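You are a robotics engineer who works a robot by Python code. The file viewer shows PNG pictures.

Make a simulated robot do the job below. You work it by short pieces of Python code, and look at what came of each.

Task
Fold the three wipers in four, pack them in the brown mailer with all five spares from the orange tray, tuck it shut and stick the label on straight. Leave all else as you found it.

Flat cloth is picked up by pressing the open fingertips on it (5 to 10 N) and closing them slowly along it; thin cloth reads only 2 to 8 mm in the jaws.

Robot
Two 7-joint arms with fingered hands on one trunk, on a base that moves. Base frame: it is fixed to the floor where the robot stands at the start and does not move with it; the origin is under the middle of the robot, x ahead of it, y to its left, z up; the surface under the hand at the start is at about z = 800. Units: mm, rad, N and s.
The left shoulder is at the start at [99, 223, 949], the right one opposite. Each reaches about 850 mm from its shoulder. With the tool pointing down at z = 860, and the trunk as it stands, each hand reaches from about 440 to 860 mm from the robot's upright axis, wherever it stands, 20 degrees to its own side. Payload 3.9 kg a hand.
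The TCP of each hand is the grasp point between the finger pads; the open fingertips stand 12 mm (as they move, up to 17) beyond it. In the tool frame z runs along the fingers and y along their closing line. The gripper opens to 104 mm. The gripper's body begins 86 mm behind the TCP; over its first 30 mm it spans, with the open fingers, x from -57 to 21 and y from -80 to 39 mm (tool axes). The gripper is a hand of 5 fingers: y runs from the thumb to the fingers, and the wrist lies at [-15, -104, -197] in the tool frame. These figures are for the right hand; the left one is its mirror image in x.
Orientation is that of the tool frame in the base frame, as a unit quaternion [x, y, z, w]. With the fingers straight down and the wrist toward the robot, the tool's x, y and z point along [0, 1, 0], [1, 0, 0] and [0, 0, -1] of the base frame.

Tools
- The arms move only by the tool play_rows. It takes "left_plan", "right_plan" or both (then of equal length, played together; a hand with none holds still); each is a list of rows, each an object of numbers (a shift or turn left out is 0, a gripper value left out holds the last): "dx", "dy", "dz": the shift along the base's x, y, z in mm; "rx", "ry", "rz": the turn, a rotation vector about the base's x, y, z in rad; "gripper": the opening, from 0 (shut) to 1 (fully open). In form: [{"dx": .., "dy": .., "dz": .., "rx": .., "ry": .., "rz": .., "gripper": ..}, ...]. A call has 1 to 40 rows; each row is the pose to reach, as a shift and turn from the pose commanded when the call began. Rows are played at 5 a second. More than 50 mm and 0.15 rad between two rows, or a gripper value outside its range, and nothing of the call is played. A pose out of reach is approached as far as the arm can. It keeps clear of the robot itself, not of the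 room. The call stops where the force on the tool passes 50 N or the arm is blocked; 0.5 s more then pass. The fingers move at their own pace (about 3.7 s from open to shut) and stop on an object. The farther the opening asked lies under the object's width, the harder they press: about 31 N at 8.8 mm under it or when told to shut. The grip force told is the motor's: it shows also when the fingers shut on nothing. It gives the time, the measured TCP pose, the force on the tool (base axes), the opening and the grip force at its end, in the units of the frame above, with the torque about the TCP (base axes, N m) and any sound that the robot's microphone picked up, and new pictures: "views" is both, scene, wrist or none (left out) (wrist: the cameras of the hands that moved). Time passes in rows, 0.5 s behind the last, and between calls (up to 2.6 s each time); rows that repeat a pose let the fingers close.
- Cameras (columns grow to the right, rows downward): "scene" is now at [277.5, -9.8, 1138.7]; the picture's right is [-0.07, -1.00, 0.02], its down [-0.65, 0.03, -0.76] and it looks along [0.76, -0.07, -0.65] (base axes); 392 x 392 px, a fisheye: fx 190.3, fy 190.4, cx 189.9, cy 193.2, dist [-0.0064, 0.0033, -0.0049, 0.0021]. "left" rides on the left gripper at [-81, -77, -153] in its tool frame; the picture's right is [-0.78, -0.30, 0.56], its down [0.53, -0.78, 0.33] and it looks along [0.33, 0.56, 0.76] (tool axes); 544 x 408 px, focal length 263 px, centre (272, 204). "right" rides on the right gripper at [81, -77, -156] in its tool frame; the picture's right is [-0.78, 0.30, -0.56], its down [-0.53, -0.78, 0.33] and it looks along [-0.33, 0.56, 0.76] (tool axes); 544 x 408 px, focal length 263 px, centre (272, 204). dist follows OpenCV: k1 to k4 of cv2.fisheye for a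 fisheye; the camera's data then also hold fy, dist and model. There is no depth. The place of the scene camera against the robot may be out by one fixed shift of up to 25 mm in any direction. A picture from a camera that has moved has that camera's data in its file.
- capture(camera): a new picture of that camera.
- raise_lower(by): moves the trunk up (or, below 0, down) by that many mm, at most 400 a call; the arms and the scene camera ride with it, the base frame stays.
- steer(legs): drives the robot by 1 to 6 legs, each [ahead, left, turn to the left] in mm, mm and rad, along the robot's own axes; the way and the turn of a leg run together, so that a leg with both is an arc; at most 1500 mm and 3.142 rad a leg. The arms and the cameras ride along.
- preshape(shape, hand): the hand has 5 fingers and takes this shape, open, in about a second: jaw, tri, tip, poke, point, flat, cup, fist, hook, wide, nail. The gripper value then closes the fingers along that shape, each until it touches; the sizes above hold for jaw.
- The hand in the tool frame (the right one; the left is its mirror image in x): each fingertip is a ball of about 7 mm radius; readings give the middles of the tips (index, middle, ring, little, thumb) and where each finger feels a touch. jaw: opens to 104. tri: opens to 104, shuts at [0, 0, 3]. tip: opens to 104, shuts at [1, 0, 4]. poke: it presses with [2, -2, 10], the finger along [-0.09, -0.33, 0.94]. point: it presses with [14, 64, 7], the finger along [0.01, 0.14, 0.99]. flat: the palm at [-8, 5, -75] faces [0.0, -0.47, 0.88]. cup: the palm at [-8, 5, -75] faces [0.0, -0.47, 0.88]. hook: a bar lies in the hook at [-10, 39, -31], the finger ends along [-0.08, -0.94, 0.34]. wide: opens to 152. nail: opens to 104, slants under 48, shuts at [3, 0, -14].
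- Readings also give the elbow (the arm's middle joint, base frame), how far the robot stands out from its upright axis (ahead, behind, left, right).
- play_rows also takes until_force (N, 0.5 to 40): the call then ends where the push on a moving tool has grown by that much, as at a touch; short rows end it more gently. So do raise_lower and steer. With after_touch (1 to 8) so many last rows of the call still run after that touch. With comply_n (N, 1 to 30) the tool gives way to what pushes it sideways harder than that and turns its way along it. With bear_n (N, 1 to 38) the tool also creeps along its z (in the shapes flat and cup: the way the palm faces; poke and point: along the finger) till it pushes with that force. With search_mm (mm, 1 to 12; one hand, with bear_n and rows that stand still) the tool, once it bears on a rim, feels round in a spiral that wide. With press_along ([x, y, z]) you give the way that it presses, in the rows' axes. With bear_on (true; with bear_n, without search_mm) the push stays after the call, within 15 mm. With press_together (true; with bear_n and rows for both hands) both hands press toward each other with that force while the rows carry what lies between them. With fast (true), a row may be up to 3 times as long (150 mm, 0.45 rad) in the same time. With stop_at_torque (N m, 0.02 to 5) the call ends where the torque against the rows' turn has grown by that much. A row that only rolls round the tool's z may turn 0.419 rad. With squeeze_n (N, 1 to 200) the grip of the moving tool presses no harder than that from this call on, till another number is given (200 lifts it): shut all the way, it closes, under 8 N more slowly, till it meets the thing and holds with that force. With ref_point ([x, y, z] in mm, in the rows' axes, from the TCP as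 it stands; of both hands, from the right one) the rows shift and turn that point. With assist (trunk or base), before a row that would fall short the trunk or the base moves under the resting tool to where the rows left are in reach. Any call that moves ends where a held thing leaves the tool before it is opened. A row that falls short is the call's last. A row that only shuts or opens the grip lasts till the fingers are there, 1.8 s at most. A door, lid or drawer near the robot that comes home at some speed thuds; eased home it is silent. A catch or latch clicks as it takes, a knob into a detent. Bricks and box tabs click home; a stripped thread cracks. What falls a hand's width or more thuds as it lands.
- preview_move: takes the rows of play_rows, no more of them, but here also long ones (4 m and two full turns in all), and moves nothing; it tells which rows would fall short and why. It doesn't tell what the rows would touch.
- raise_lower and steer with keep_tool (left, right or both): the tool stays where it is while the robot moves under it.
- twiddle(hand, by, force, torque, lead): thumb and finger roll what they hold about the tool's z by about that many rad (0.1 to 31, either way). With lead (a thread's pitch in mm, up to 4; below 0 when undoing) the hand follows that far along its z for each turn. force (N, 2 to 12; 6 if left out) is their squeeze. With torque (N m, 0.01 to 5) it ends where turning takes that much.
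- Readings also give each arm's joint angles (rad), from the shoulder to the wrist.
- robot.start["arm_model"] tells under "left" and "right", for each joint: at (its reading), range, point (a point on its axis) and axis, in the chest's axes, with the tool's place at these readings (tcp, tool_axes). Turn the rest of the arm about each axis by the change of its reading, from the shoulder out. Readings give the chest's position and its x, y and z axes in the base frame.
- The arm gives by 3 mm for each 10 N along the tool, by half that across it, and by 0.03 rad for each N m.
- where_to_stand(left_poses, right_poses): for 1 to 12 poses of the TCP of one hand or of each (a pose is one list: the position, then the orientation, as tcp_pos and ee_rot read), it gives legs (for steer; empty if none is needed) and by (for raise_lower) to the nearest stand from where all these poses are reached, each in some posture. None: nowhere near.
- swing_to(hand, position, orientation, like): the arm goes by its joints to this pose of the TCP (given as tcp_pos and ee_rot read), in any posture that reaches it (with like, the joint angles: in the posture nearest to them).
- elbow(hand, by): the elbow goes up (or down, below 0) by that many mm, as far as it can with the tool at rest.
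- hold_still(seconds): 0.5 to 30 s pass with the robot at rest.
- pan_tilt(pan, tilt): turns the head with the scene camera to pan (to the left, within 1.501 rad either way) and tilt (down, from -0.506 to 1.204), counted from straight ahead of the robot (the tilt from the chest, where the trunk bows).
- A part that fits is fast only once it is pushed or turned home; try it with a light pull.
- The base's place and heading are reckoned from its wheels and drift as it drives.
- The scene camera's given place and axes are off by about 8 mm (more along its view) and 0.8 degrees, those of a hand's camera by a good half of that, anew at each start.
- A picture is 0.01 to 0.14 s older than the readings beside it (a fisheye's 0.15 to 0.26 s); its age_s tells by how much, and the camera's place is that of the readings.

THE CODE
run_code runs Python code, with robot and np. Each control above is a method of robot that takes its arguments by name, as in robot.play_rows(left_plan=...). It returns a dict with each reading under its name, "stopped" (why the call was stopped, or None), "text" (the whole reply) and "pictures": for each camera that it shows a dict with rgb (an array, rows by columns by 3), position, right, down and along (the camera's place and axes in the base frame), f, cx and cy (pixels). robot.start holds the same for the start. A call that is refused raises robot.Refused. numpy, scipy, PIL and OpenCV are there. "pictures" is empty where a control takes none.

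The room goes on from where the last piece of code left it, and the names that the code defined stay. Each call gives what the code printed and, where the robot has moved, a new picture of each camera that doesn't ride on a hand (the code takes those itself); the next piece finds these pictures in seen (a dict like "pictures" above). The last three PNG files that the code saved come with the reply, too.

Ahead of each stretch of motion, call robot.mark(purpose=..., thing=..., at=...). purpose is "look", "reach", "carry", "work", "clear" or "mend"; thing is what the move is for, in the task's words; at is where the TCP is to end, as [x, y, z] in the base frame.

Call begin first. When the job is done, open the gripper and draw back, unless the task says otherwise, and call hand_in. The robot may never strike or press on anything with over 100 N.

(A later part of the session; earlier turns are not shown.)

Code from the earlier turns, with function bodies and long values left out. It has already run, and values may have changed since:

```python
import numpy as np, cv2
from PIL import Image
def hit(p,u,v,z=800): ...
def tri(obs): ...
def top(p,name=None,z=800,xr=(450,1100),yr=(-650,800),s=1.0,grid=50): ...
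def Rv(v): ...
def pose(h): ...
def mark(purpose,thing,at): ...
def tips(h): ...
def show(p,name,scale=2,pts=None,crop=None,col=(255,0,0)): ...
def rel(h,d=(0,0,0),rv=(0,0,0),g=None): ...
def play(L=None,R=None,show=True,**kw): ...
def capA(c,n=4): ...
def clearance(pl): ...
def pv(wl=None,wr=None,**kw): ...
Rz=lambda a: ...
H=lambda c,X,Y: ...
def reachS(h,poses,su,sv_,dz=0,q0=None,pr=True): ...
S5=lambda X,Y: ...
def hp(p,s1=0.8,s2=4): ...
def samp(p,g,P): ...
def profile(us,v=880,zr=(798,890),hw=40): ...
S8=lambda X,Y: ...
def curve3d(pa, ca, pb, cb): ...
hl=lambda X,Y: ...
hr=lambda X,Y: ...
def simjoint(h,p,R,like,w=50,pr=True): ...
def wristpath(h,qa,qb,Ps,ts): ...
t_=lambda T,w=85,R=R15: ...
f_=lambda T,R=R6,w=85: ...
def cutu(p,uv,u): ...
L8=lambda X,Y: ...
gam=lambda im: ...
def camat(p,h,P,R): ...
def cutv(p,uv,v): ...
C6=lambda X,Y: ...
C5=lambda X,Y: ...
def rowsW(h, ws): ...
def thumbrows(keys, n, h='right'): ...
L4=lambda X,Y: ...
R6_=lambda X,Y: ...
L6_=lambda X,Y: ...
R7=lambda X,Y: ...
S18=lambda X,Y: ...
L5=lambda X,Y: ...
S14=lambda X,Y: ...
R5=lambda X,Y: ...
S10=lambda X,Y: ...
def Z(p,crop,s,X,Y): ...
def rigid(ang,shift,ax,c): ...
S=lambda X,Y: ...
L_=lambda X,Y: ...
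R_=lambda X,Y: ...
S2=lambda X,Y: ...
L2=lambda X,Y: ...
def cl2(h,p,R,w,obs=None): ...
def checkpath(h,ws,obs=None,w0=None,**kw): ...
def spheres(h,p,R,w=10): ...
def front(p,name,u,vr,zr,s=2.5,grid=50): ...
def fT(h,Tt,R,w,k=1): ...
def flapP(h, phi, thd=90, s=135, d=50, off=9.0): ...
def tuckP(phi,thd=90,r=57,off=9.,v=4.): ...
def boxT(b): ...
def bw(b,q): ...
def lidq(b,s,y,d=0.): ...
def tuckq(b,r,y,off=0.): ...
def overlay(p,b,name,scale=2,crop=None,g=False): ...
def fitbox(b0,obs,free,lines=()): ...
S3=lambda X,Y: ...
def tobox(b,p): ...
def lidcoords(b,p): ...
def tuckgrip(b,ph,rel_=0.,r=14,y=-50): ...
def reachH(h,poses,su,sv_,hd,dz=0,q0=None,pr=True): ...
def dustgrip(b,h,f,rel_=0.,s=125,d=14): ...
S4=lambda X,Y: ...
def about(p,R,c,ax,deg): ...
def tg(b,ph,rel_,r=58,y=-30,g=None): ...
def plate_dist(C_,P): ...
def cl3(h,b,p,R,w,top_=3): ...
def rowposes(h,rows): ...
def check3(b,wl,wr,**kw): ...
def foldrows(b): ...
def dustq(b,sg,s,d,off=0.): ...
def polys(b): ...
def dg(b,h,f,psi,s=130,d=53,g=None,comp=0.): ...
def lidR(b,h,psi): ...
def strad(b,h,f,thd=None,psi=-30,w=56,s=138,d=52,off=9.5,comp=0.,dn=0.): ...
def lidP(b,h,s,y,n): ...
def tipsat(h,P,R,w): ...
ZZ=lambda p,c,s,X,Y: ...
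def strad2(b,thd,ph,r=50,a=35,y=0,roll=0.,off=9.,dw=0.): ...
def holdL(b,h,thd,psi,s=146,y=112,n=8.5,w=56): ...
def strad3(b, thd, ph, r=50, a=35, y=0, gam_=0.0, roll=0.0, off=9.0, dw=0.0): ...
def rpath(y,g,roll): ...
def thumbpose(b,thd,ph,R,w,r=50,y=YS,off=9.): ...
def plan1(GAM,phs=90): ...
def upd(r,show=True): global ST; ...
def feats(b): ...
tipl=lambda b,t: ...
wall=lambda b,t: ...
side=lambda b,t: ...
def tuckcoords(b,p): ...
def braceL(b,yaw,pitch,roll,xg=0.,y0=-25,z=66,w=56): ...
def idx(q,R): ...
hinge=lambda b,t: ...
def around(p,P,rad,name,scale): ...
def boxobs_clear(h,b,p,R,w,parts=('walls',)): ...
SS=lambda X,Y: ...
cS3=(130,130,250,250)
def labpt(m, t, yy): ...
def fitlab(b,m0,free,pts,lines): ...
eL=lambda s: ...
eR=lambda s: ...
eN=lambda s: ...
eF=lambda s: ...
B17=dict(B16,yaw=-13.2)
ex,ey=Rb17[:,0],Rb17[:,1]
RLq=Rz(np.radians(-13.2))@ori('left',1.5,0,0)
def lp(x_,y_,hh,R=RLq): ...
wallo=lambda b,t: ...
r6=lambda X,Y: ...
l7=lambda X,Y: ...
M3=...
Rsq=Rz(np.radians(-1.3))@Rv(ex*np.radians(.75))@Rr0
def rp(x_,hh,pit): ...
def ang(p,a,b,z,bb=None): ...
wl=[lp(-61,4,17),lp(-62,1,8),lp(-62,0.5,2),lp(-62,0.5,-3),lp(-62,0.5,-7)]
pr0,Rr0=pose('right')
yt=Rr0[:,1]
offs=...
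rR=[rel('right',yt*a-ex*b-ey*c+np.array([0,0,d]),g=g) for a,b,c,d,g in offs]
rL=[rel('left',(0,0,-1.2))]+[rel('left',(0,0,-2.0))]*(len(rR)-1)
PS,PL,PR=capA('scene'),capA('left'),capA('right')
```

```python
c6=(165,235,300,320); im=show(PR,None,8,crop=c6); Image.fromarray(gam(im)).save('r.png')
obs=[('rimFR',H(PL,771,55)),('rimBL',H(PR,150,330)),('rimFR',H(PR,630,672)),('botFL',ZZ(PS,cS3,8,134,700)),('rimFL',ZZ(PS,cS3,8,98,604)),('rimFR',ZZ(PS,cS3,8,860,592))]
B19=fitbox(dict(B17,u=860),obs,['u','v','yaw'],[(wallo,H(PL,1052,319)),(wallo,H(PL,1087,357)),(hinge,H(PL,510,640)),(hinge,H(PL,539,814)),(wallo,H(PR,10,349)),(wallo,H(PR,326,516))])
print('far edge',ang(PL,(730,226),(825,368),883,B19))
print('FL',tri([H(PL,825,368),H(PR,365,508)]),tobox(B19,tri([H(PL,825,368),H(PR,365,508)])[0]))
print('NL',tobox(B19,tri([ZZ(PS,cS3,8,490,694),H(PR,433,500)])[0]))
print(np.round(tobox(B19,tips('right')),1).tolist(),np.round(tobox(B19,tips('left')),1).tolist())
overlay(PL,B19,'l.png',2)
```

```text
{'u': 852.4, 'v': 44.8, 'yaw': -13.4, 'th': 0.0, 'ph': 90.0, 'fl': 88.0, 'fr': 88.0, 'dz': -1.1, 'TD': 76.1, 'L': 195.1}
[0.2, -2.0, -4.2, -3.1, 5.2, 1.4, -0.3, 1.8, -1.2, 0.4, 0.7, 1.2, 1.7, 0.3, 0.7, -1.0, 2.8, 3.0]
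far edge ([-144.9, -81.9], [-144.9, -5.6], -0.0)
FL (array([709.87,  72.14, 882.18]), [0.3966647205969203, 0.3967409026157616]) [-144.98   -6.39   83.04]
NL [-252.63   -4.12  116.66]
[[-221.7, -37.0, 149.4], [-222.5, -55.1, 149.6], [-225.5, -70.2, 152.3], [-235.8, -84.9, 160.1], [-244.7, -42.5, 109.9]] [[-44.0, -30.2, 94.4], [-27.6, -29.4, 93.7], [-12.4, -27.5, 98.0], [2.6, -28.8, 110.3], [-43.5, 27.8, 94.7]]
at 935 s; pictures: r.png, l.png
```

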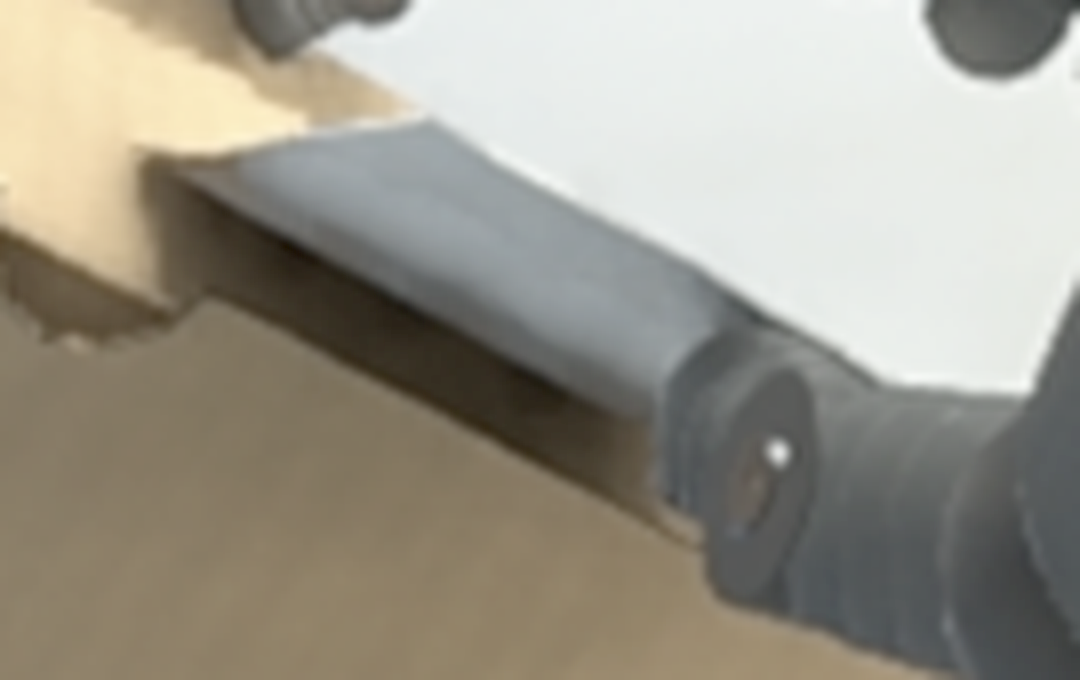

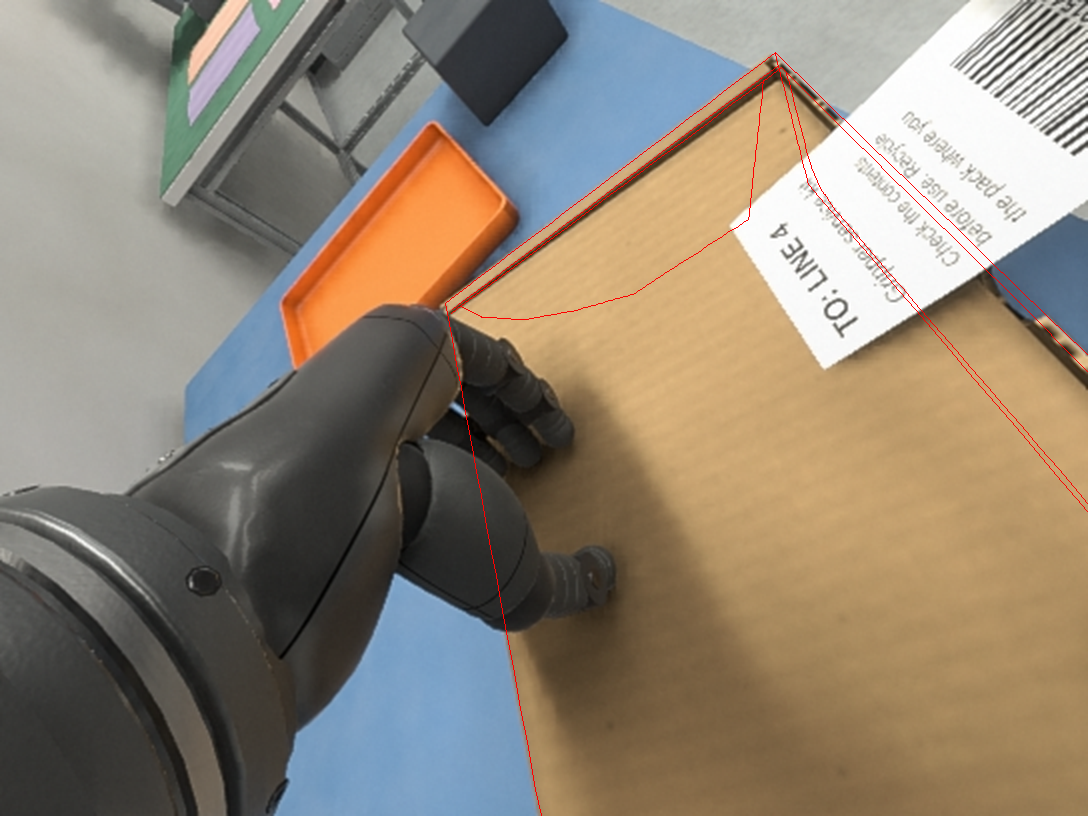

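```python
print(ang(PL,(447,312),(776,78),883,B19),ang(PL,(510,640),(539,814),885.5,B19))
Rb19,_=boxT(B19); ex,ey=Rb19[:,0],Rb19[:,1]
pr0,Rr0=pose('right'); pl0,Rl0=pose('left')
def rp(x_,hh,pit,y_=0.3,b=None): 
    P=bw(b or B19,[x_,y_,0]); P[2]=885.5+hh; return P,Rv(ey*(1.35-pit))@Rsq
def lp(x_,y_,hh,R=None,b=None):
    P=bw(b or B19,[x_,y_,0]); P[2]=885.5+11.3+hh; return P,(RLq if R is None else R)
print(np.round(tobox(B19,pr0),1),np.round(tobox(B19,pl0),1))
x0,y0,_=tobox(B19,pr0); h0=pr0[2]-885.5
wr=[rp(x0,h0,1.08,y0)+(g,) for g in (24,18,12,6,0,0)]+[rp(x0+5,h0+7,1.14,y0)+(0,),rp(x0+10,h0+15,1.22,y0)+(0,),rp(x0+14,h0+23,1.30,y0)+(0,),rp(x0+17,h0+29,1.35,y0)+(0,)]
wl=[lp(x_,y_,hh)+(None,) for x_,y_,hh in ((-42,0,5),(-42,3,14),(-44,14,25),(-48,32,34),(-52,54,40),(-56,76,42),(-59,92,42),(-60,100,42),(-60,102,42),(-60,102,42))]
rL,rR=rowsW('left',wl),rowsW('right',wr)
print(robot.preview_move(left_plan=rL,right_plan=rR)['text'][:30],clearance(dict(left_plan=rL,right_plan=rR)))
mark('mend','label',wr[-1][0])
play(rL,rR,squeeze_n=5)
PS,PL,PR=capA('scene'),capA('left'),capA('right')
show(PR,'r.png',2); show(PL,'l.png',2); show(PS,'s.png',8,crop=cS3)
```

```text
([5.1, -146.1], [-192.7, -139.4], -1.9) ([2.4, 38.7], [3.9, 94.5], -1.6)
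[-235.9  -43.2  132.1] [-40.9  -1.2  97.9]
every row is in reach
left fin hand-hand (149, 0, 0, 19)  table (np.float64(89.6), 0, 'left', 16)
t=938.0 stopped=None
 L uvz[818.55 159.18 936.3 ] z^[0.0, 0.0, -1.0] y^[-0.16, -0.99, -0.0] F[-0.72  0.7  -0.1 ] w=42.3 g=0.2 q=[1.4, 0.5, -1.4, 1.2, -1.2, 1.2, 2.2]
 R uvz[630.2   53.73 959.8 ] z^[0.95, -0.23, -0.23] y^[0.22, -0.04, 0.97] F[-2.22  1.87 -1.8 ] w=5.8 g=4.8 q=[0.1, 0.4, -1.0, 2.0, 1.4, 1.1, -1.5]
  > right_touch: [[6.1, 0.8, 3.2], -, -, -, [0.7, 1.0, 2.7]]
at 938 s; pictures: scene, r.png, l.png, s.png
```

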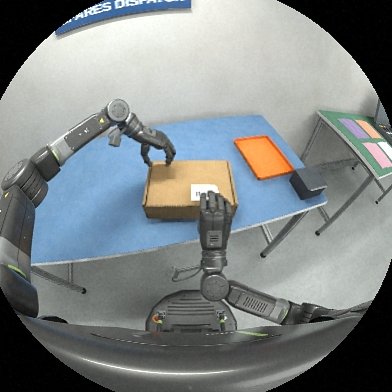

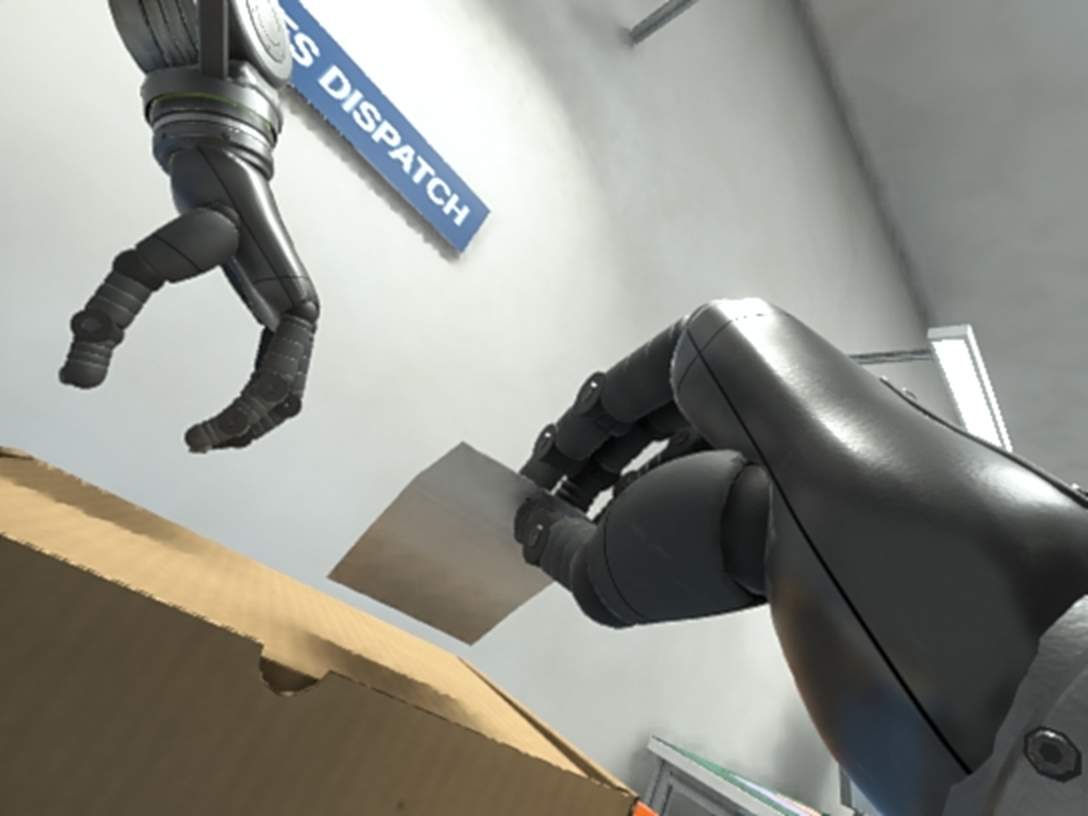

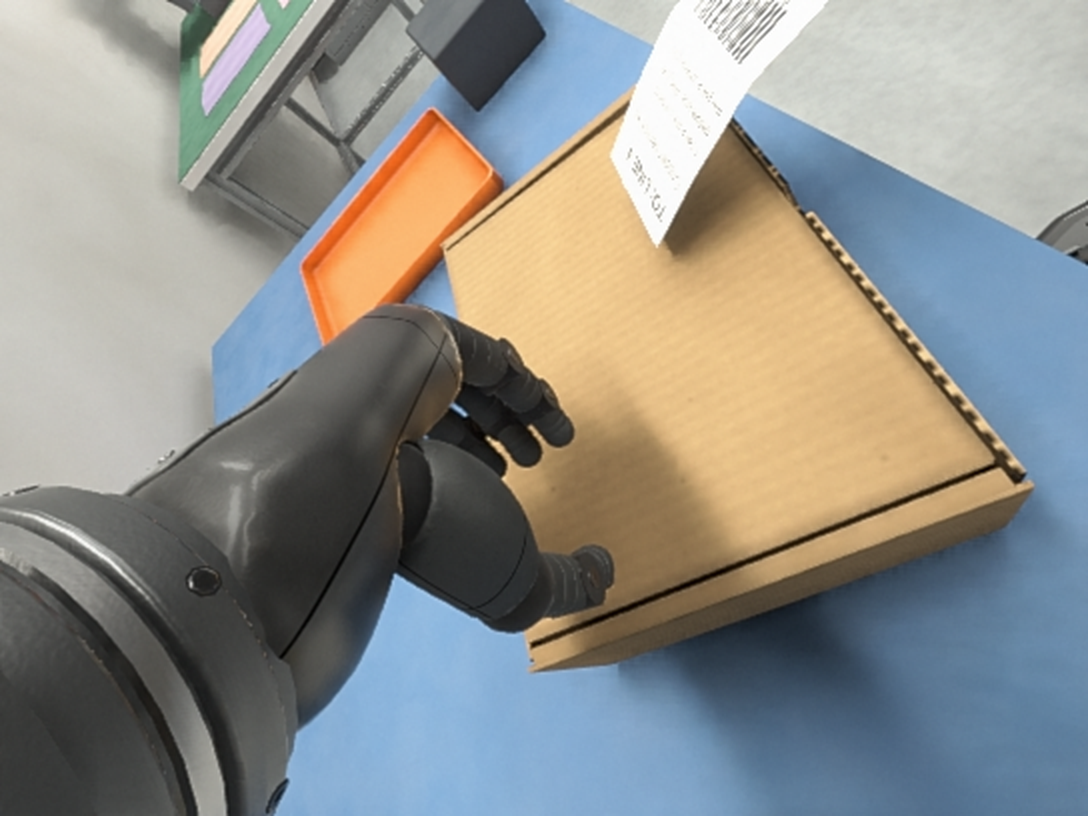

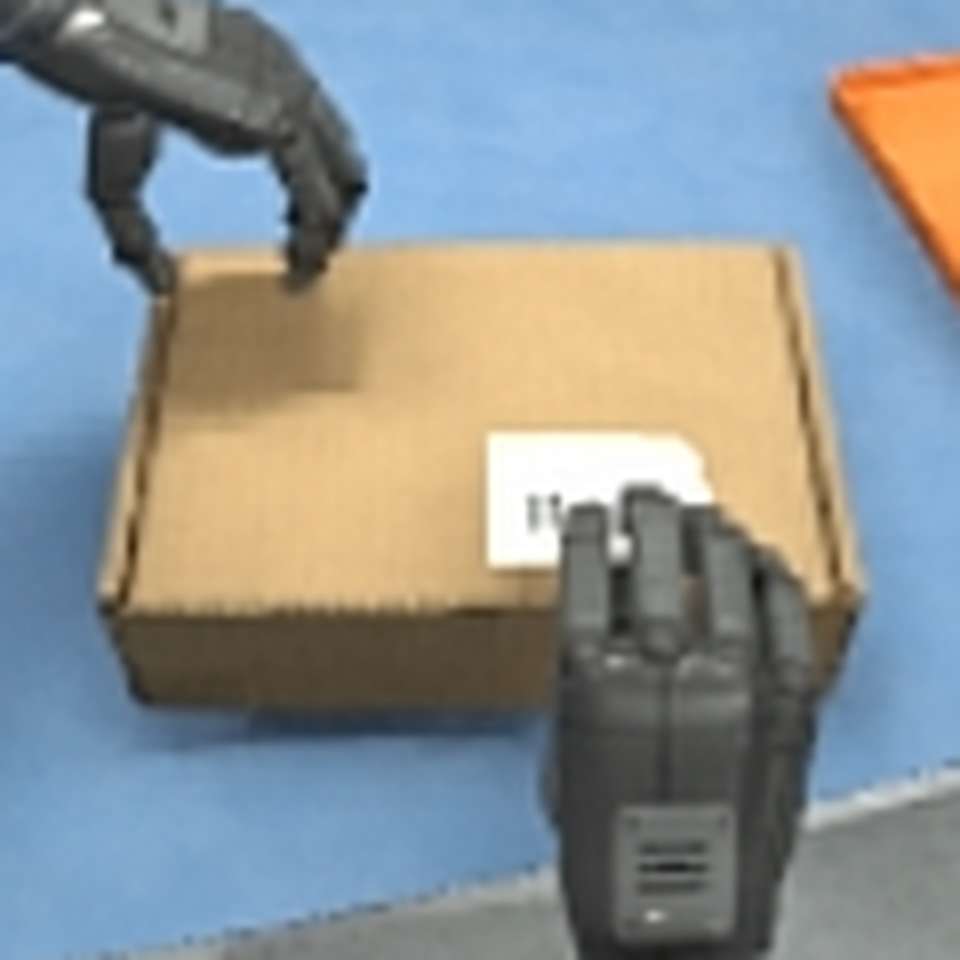

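```python
obs=[('rimFL',H(PL,1034,485)),('rimBL',H(PL,529,672)),('rimBR',H(PL,440,244)),('botFL',H(PL,1007,526)),('botFL',ZZ(PS,cS3,8,134,700)),('rimFL',ZZ(PS,cS3,8,98,604)),('rimFR',ZZ(PS,cS3,8,862,594))]
B20=fitbox(dict(B19),obs,['u','v','yaw'],[(wallo,H(PL,815,213)),(wallo,H(PL,737,120))])
pts=[((0,1),H(PR,463,441)),((1,1),H(PR,327,577)),((1,-1),H(PR,473,645)),((1,1),H(PL,657,246)),((1,-1),H(PL,611,156))]
lines=[(eL,H(PR,414,479)),(eR,H(PR,552,583)),(eL,H(PL,746,95)),(eL,H(PL,826,1)),(eR,H(PL,678,1))]
M6=fitlab(B20,dict(M3,x=-230,y=-43,z=163,yaw=0,roll=0),['x','y','z','yaw','roll','a1','a2','a3'],pts,lines)
M7=fitlab(B20,dict(M6,a2=36,a3=41),['x','y','z','yaw','roll','a1'],pts[:3],lines[:2])
print([np.round(labpt(M6,t,y),1).tolist() for t,y in((0,1),(0,-1),(1,1),(1,-1))],'TCP',np.round(tobox(B20,pose('right')[0]),1))
zf=bw(B20,labpt(M6,1,0))[2]
print('far edge',ang(PL,(611,156),(657,246),zf,B20),'front',ang(PL,(737,120),(1027,471),886,B20),'left gap',ang(PL,(532,646),(997,465),885,B20),'hinge',ang(PL,(444,252),(529,640),886,B20))
```

```text
{'u': 852.9, 'v': 44.1, 'yaw': -13.1, 'th': 0.0, 'ph': 90.0, 'fl': 88.0, 'fr': 88.0, 'dz': -1.1, 'TD': 76.1, 'L': 195.1}
[0.7, -0.1, 2.0, -0.5, 0.8, -1.3, -0.9, 1.0, 0.2, 1.8, -0.6, 0.5, 1.1, 0.6, 1.6, 1.1]
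{'x': -227.3, 'y': -40.5, 'z': 163.1, 'yaw': -1.4, 'roll': -0.5, 'a1': 20.2, 'a2': 19.8, 'a3': 56.8, 'Wd': 77.0, 'Ln': 115.5}
[0.5, -0.3, 0.6, -0.2, 1.1, 0.4, 0.0, 1.7, 0.2, 1.1, 0.7, -2.0, -0.2, 0.6, 0.4]
{'x': -227.5, 'y': -40.3, 'z': 162.9, 'yaw': -1.6, 'roll': -0.7, 'a1': 16.5, 'a2': 36.0, 'a3': 41.0, 'Wd': 77.0, 'Ln': 115.5}
[0.1, 0.0, 0.1, 0.1, -0.0, 0.0, -0.1, 0.0]
[[-226.4, -2.0, 162.7], [-228.2, -79.0, 163.4], [-133.0, -4.8, 104.1], [-134.8, -81.8, 104.8]] TCP [-219.1  -41.3  160.7]
far edge ([-135.1, -84.2], [-133.7, -6.4], -1.1) front ([-198.5, -65.8], [-198.2, 147.4], -0.1) left gap ([1.4, 141.6], [-192.9, 142.3], -0.2) hinge ([3.1, -139.9], [1.7, 138.9], 0.3)
at 938 s; pictures: none, as the robot has not moved
```

```python
Rb20,_=boxT(B20); ex,ey=Rb20[:,0],Rb20[:,1]; pr0,Rr0=pose('right')
Rsq=Rz(np.radians(1.2))@Rv(ex*np.radians(.4))@Rr0
f_=lambda x_,hh,pit,y_=0.5: rp(x_,hh,pit,y_,B20)+(None,)
g_=lambda x_,y_,hh: lp(x_,y_,hh,None,B20)+(None,)
wr=[f_(-208,76,1.35,-36),f_(-186,76,1.35,-25),f_(-162,75,1.35,-13),f_(-142,72,1.35,-4),f_(-130,67,1.35,0),f_(-126,62,1.35),f_(-125.3,58,1.35),f_(-125.6,54.5,1.345),f_(-128.3,49.5,1.30),f_(-131.2,43.5,1.245),f_(-133.7,37,1.18),f_(-135.7,30.5,1.11),f_(-136.7,26,1.06)]
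wl=[g_(-60,102,42)]*5+[g_(-61,99,42),g_(-62,93,42),g_(-64,84,43),g_(-66,71,44),g_(-69,56,44),g_(-71,40,43),g_(-73,24,39),g_(-74,10,31)]
rL,rR=rowsW('left',wl),rowsW('right',wr)
print(robot.preview_move(left_plan=rL,right_plan=rR)['text'][:30],clearance(dict(left_plan=rL,right_plan=rR)),cl3('right',B20,wr[-1][0],wr[-1][1],0,2))
mark('mend','label',wr[-1][0])
play(rL,rR)
PS,PL,PR=capA('scene'),capA('left'),capA('right')
show(PR,'r.png',2); show(PL,'l.png',2); show(PS,'s.png',8,crop=cS3)
```

```text
every row is in reach
left fin hand-hand (36, 11, 19, 20)  table (np.float64(51.9), 7, 'right', 3) [('front', (7, 18)), ('lid', (7, 16))]
t=941.1 stopped=None
 L uvz[783.31  70.83 928.  ] z^[-0.0, -0.0, -1.0] y^[-0.16, -0.99, 0.0] F[-0.34  0.86 -0.1 ] w=42.3 g=0.0 q=[1.4, 0.4, -1.4, 1.2, -1.3, 1.1, 2.3]
 R uvz[720.31  75.38 911.8 ] z^[0.85, -0.19, -0.49] y^[0.48, -0.11, 0.87] F[-0.95  0.86 -1.  ] w=4.6 g=5.0 q=[0.2, 0.2, -0.9, 1.9, 1.8, 1.0, -1.7]
  > right_touch: [[5.9, 1.8, 1.8], [-10.3, 1.9, 2.1], -, -, [0.8, 1.9, 2.2]]
at 941 s; pictures: scene, r.png, l.png, s.png
```

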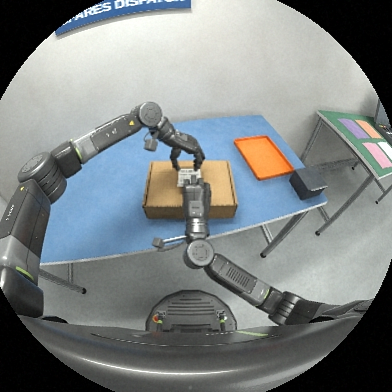

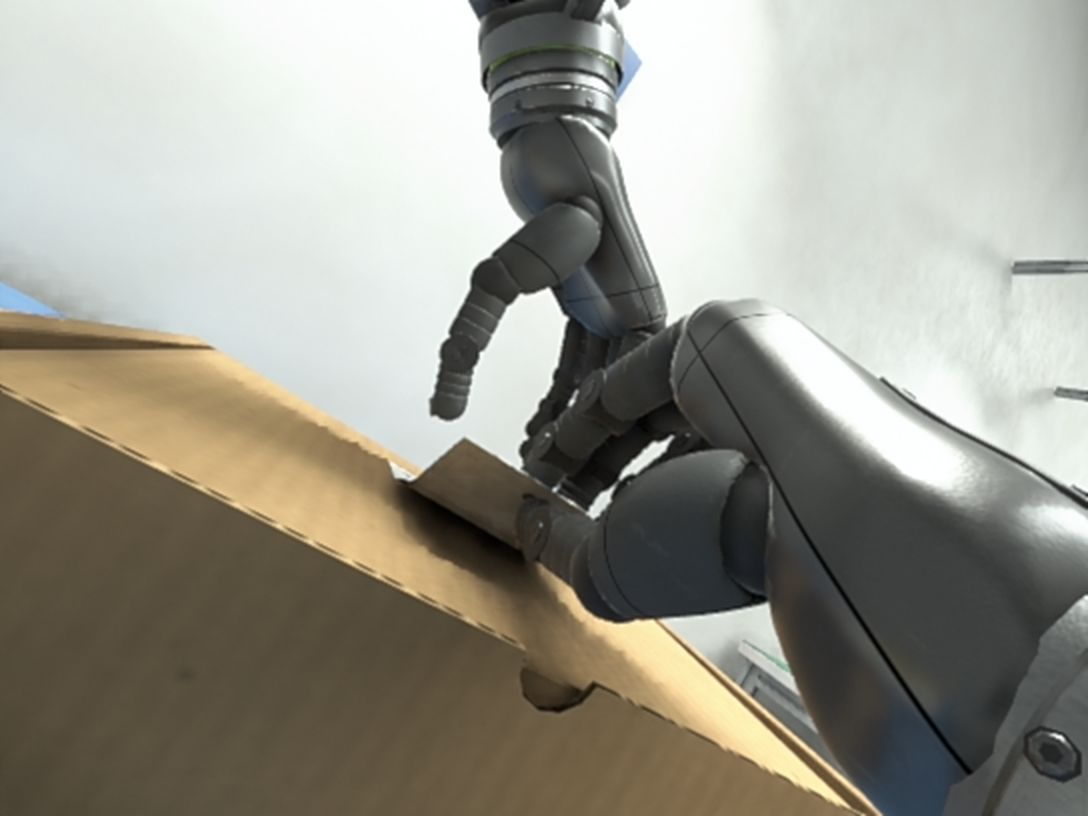

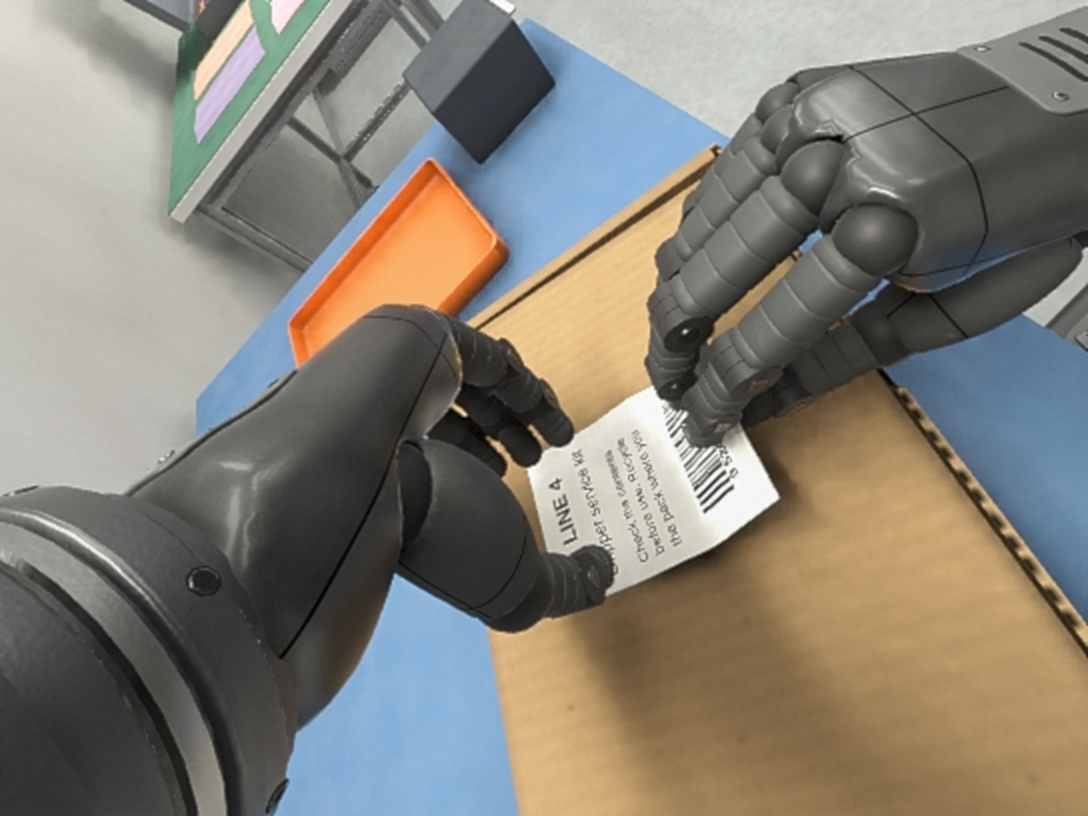

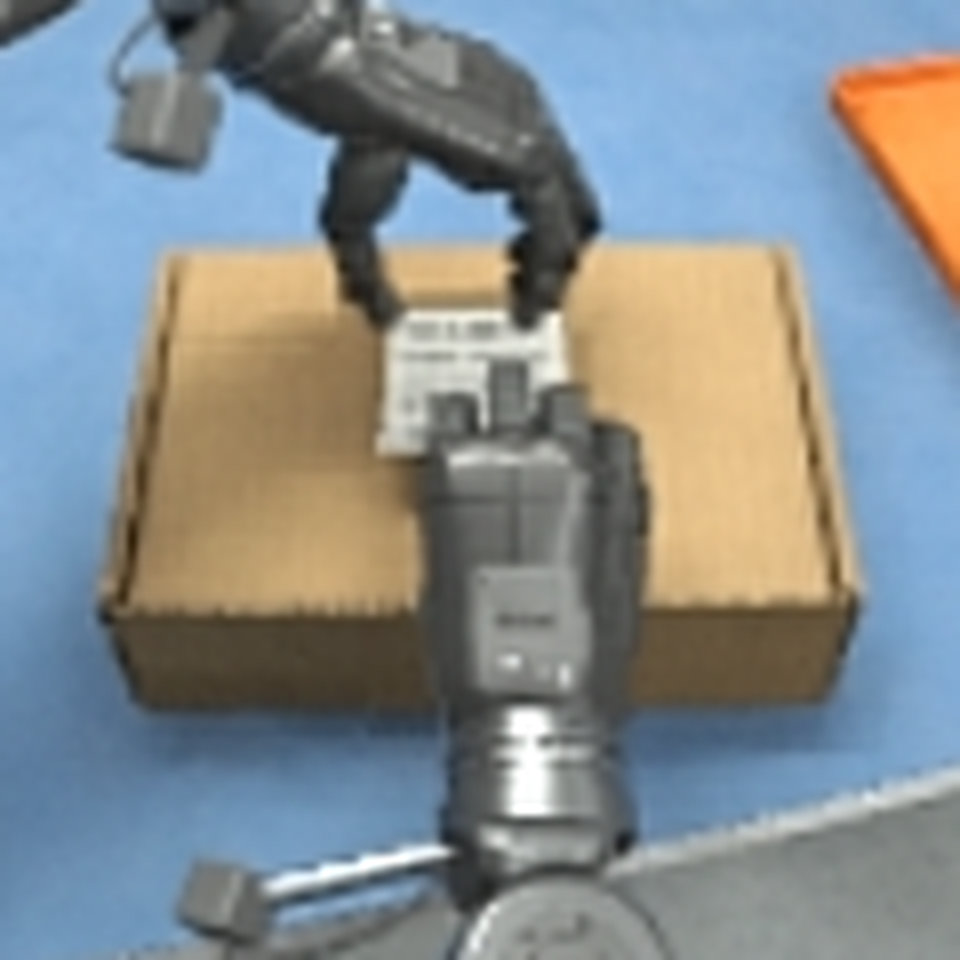

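```python
for nm,a,b,z in (('label far',(527,470),(547,551),885),('label left',(612,595),(660,572),885),('hinge',(488,634),(517,814),885.5),('right gap',(478,328),(716,166),884),('front',(903,389),(1087,630),885.5)):
    print(nm,ang(PL,a,b,z,B20))
top(PL,'l.png',885,(640,870),(-110,210),3,20)
```

```text
label far ([-38.4, -32.0], [-38.3, 11.8], -0.1)
label left ([-64.0, 41.5], [-87.7, 40.3], 2.9)
hinge ([4.1, 36.6], [5.0, 106.7], -0.7)
right gap ([-28.1, -141.0], [-191.3, -136.1], -1.7)
front ([-197.4, 14.1], [-197.6, 97.2], 0.1)
at 941 s; pictures: l.png
```

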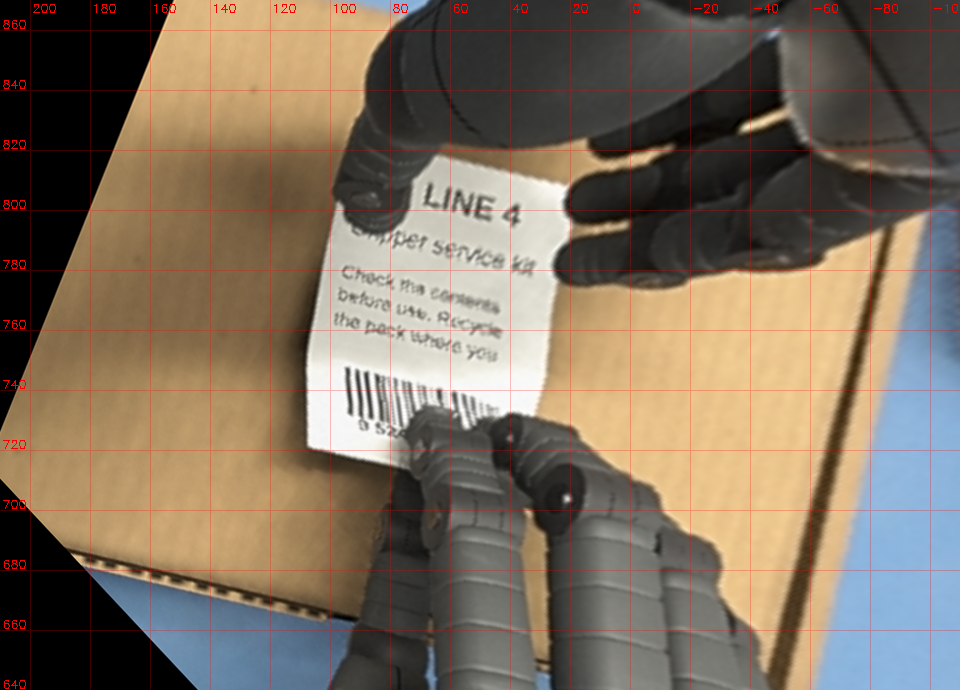

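```python
wl=[g_(-73,4,19),g_(-72,2.5,8),g_(-72,2.5,1)]
mark('work','label',g_(-72,2.5,-3)[0])
play(rowsW('left',wl),None,show=False)
play([rel('left')]*7,None,bear_n=20,bear_on=True)
PS,PL,PR=capA('scene'),capA('left'),capA('right')
show(PR,'r.png',2); show(PL,'l.png',2)
print(np.round(tobox(B20,tips('left')),1).tolist()); print(np.round(tobox(B20,tips('right')),1).tolist())
```

```text
t=943.8 stopped=None
 L uvz[782.94  62.37 897.  ] z^[0.0, -0.0, -1.0] y^[-0.16, -0.99, 0.0] F[-0.43  3.98 20.4 ] w=40.6 g=0.0 q=[1.4, 0.3, -1.5, 1.1, -1.3, 1.0, 2.3]
 R uvz[719.4   76.04 911.7 ] z^[0.85, -0.19, -0.49] y^[0.48, -0.11, 0.87] F[ 1.    0.06 -3.3 ] w=3.6 g=5.2 q=[0.2, 0.2, -0.9, 1.8, 1.8, 1.0, -1.7]
  > left_mean force: [-0.39, 2.49, 15.69]
  > left_still pressing with: 20
  > left_touch: [[-9.9, 27.7, 12.0], -, -, -, [-4.2, -32.8, 12.8]]
  > right_mean force: [0.9, 0.19, -2.95]
  > right_touch: [[5.5, 2.6, 1.0], [-11.2, 0.6, 2.4], -, -, [0.5, -0.4, 3.3]]
[[-76.4, -25.4, 94.0], [-59.4, -25.1, 93.9], [-43.9, -24.5, 98.0], [-28.9, -26.0, 110.2], [-74.7, 30.9, 94.8]]
[[-130.9, 6.0, 117.1], [-130.3, -10.4, 116.7], [-134.9, -27.2, 114.6], [-144.9, -42.1, 123.4], [-138.2, 1.6, 106.4]]
at 944 s; pictures: scene, r.png, l.png
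```

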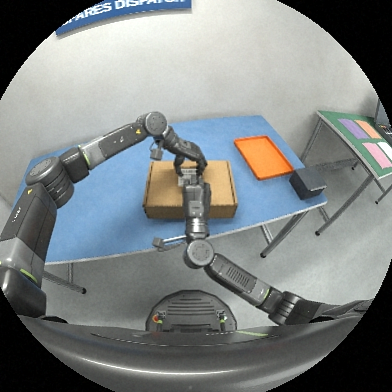

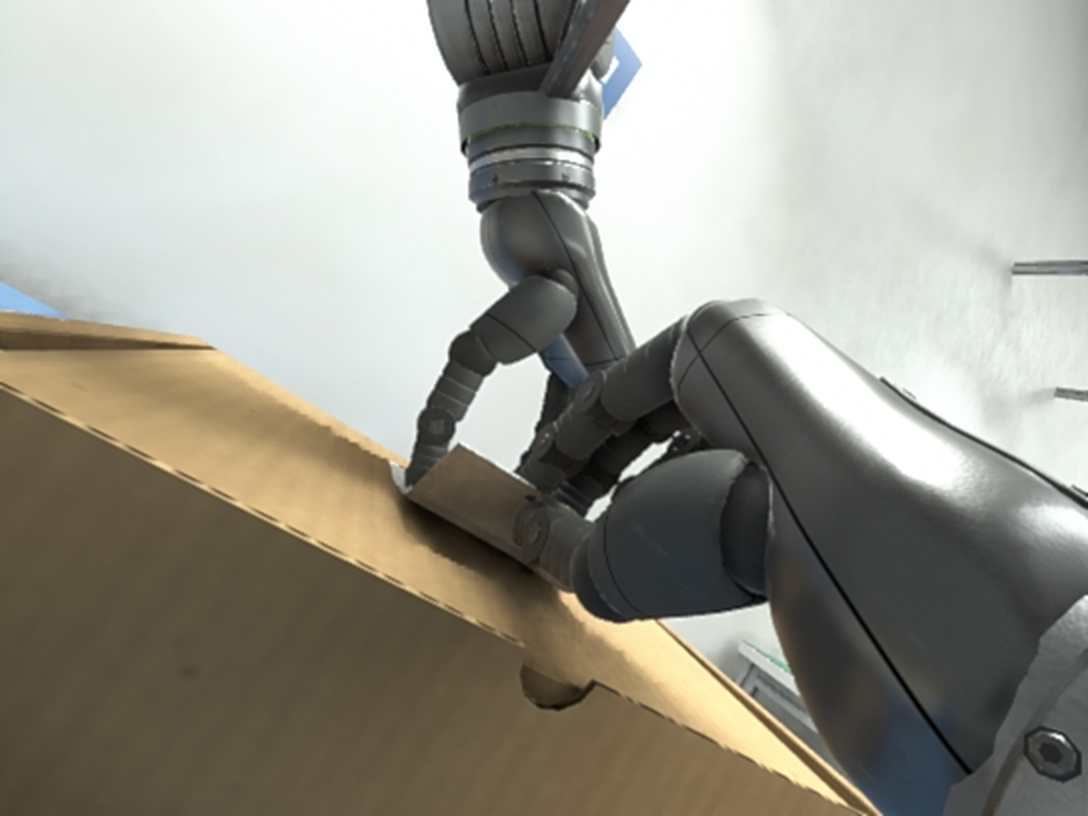

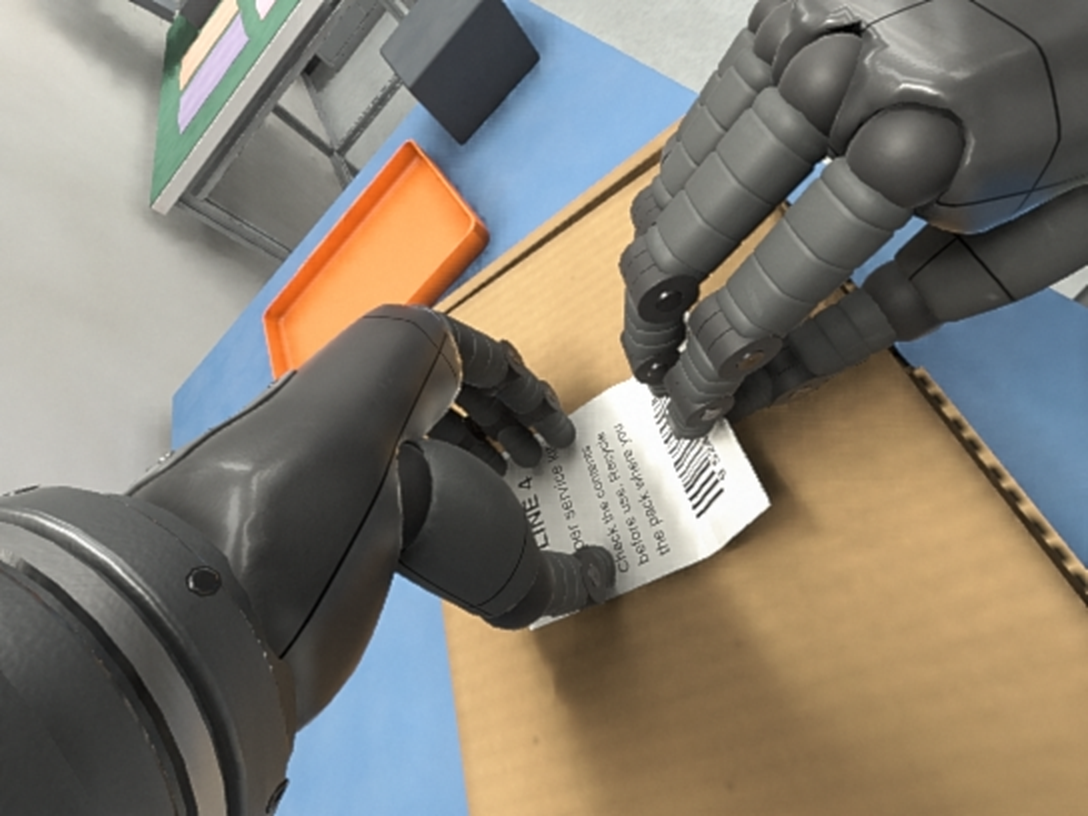

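```python
pr0,Rr0=pose('right'); yt=Rr0[:,1]
offs=[(1.5,0,0,8),(4,0,0,13),(6,0,0,17),(6,0,0,17),(6,3,-.5,17),(6,7,-1,17),(6,12,-1.5,17),(6,18,-1.5,17),(6,25,-1.5,17)]
rR=[rel('right',yt*a-ex*b+np.array([0,0,d]),g=g) for a,b,d,g in offs]
mark('clear','label',pr0+yt*6-ex*25)
play(None,rR,until_force=11)
PS,PL,PR=capA('scene'),capA('left'),capA('right')
show(PR,'r.png',2); show(PL,'l.png',2); show(PS,'s.png',8,crop=cS3)
print(np.round(tobox(B20,tips('left')),1).tolist()); print(np.round(tobox(B20,tips('right')),1).tolist())
```

```text
t=946.2 stopped=stopped in row 9 (right hand): the force on the tool changed by as much as was asked; the commanded pose now lies on the row's line, as far along as the tool got
 L uvz[782.85  61.64 895.9 ] z^[0.0, -0.0, -1.0] y^[-0.16, -0.99, 0.0] F[ 0.    2.53 19.4 ] w=41.5 g=3.8 q=[1.4, 0.3, -1.5, 1.1, -1.3, 1.0, 2.3]
 R uvz[710.87  77.42 915.5 ] z^[0.85, -0.19, -0.49] y^[0.48, -0.11, 0.87] F[-0.96  0.96 -1.3 ] w=16.8 g=0.0 q=[0.2, 0.2, -0.9, 1.9, 1.8, 1.0, -1.8]
  > left_still pressing with: 20
  > left_touch: [[-8.0, 28.4, 10.9], [12.9, 24.7, 11.3], -, -, [-3.0, -29.8, 10.7]]
[[-76.3, -26.1, 93.1], [-59.0, -24.2, 93.5], [-43.8, -25.2, 96.9], [-28.8, -26.6, 109.1], [-74.1, 27.2, 94.7]]
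[[-135.0, 5.8, 127.3], [-134.5, -10.8, 128.0], [-137.7, -26.8, 130.0], [-147.1, -41.6, 138.0], [-151.4, -0.3, 101.1]]
at 946 s; pictures: scene, r.png, l.png, s.png
```

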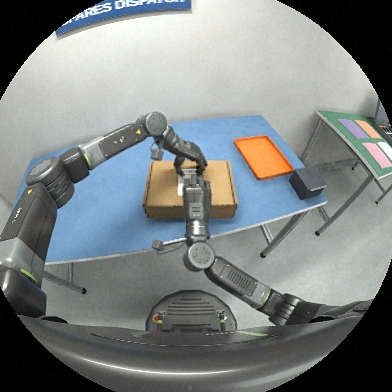

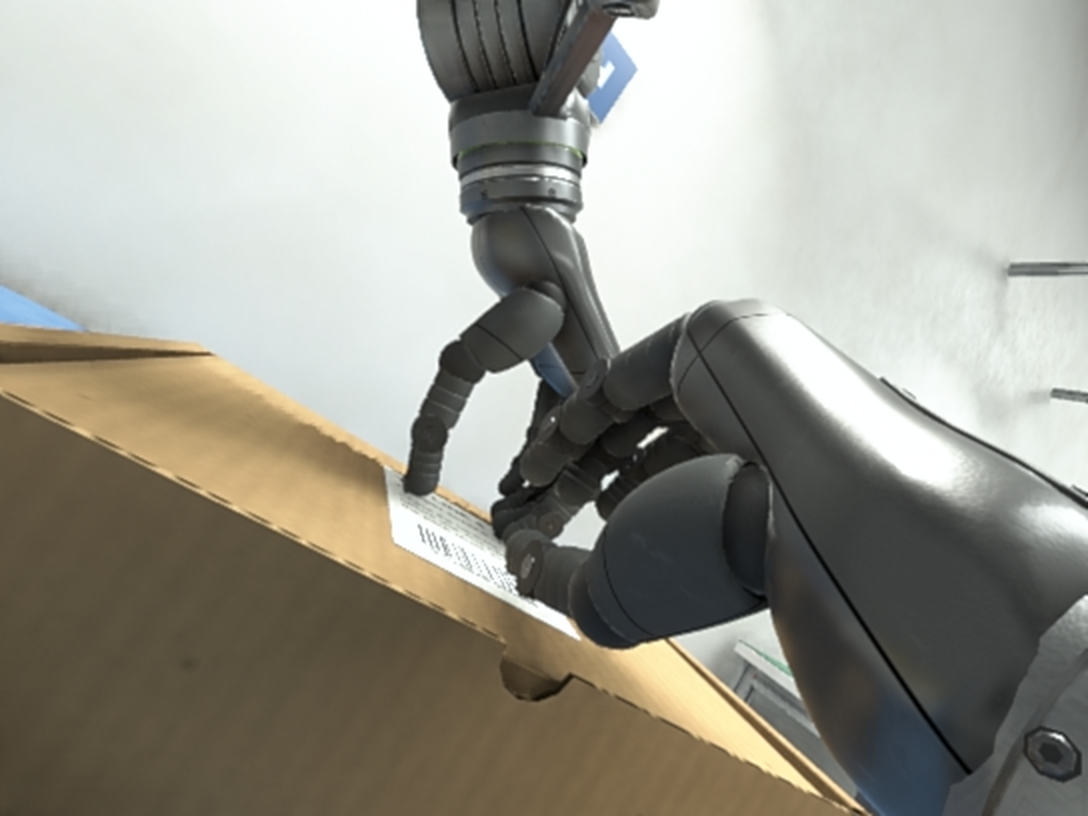

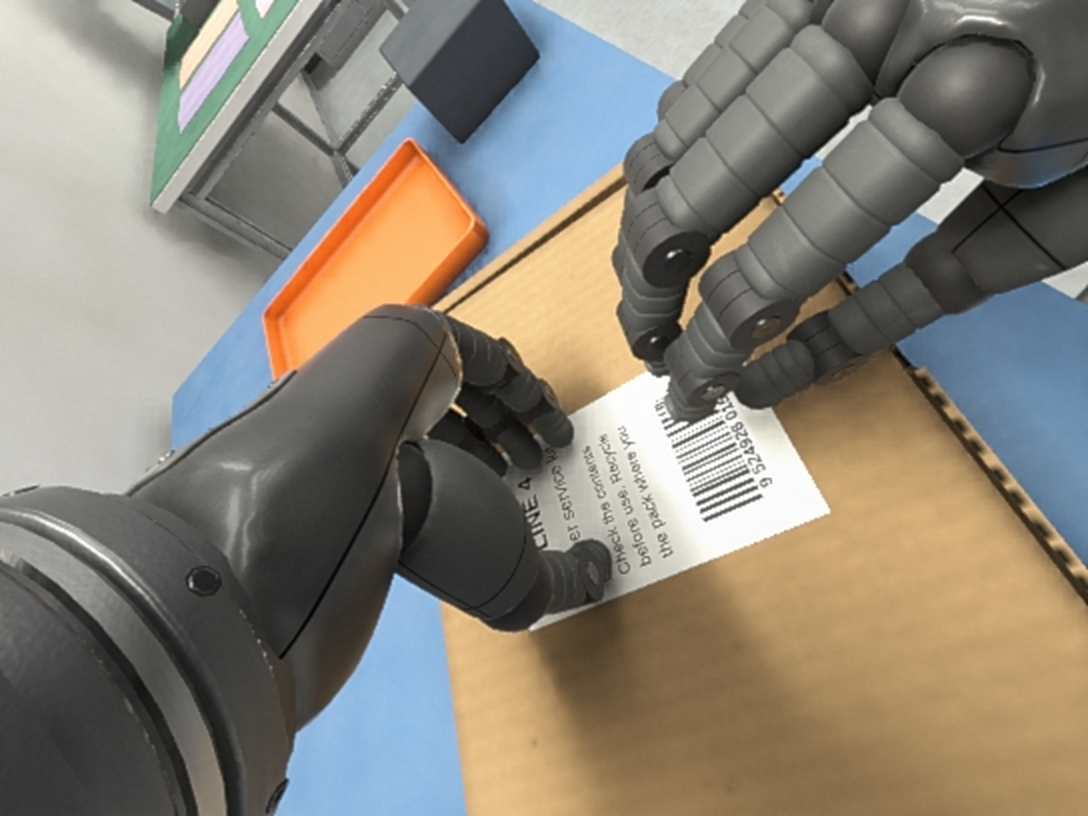

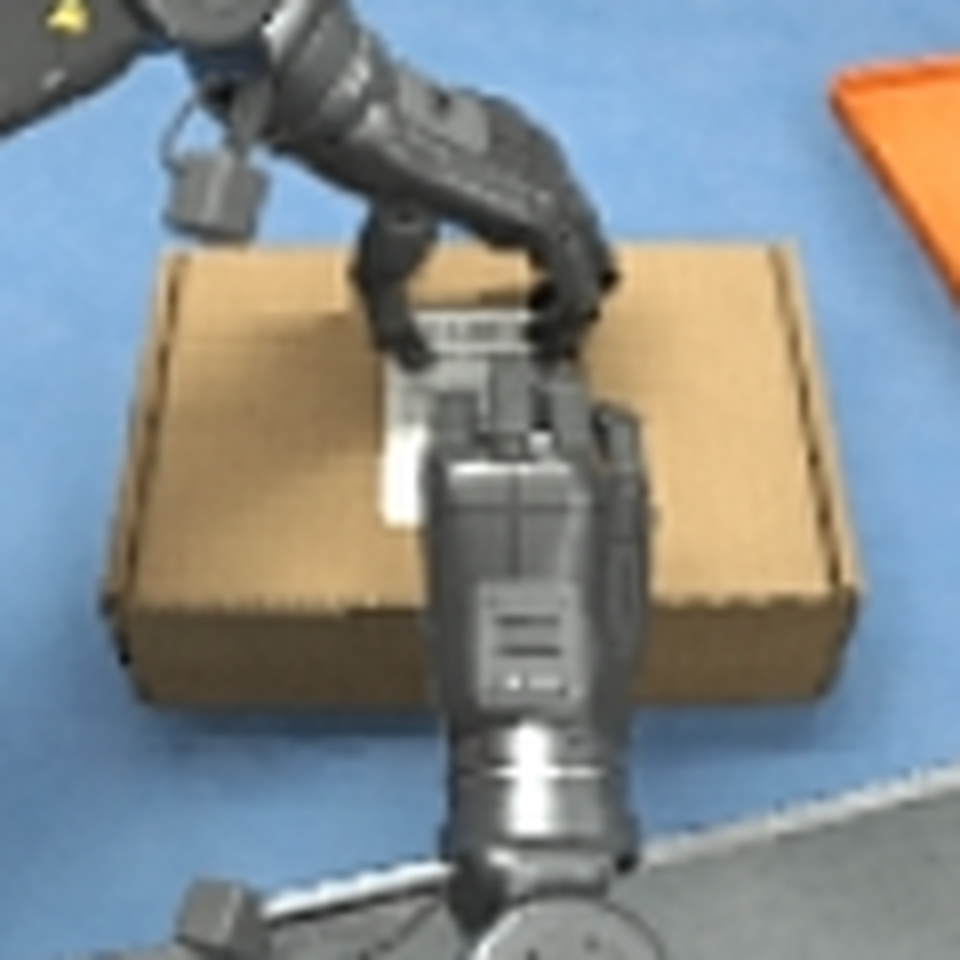

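```python
pr0,Rr0=pose('right'); pl0,Rl0=pose('left'); print(np.round(tobox(B20,pr0),1))
def bp(x_,y_,z_): P=bw(B20,[x_,y_,0]); P[2]=z_; return P
wr=[(bp(-172,-2,922),Rr0),(bp(-222,-8,916),Rr0),(bp(-231,-12,880),Rr0),(bp(-218.5,-14,854),Rr0)]
wl=[(g_(-70,2.5,9)[0],RLq,24),(g_(-56,2.5,12)[0],RLq,24),(g_(-45,2.5,9)[0],RLq,24),(g_(-43,2.5,3)[0],RLq,24)]
check3(dict(B20,fl=90,fr=90),None,wr,step=24)
pl=pv(wl+[g_(-147,2.5,-5)],wr+[wr[-1]],step=24)
```

```text
[-145.9    0.1  116.4]
right [('lid', 8), ('lid', 10), ('front', 14), ('front', 24), ('front', 17), ('front', 11), ('front', 2)]
12 rows: every row is in reach || hand-hand (43, 11, 12, 20)  table (np.float64(29.9), 11, 'right', 16)
at 946 s; pictures: scene
```

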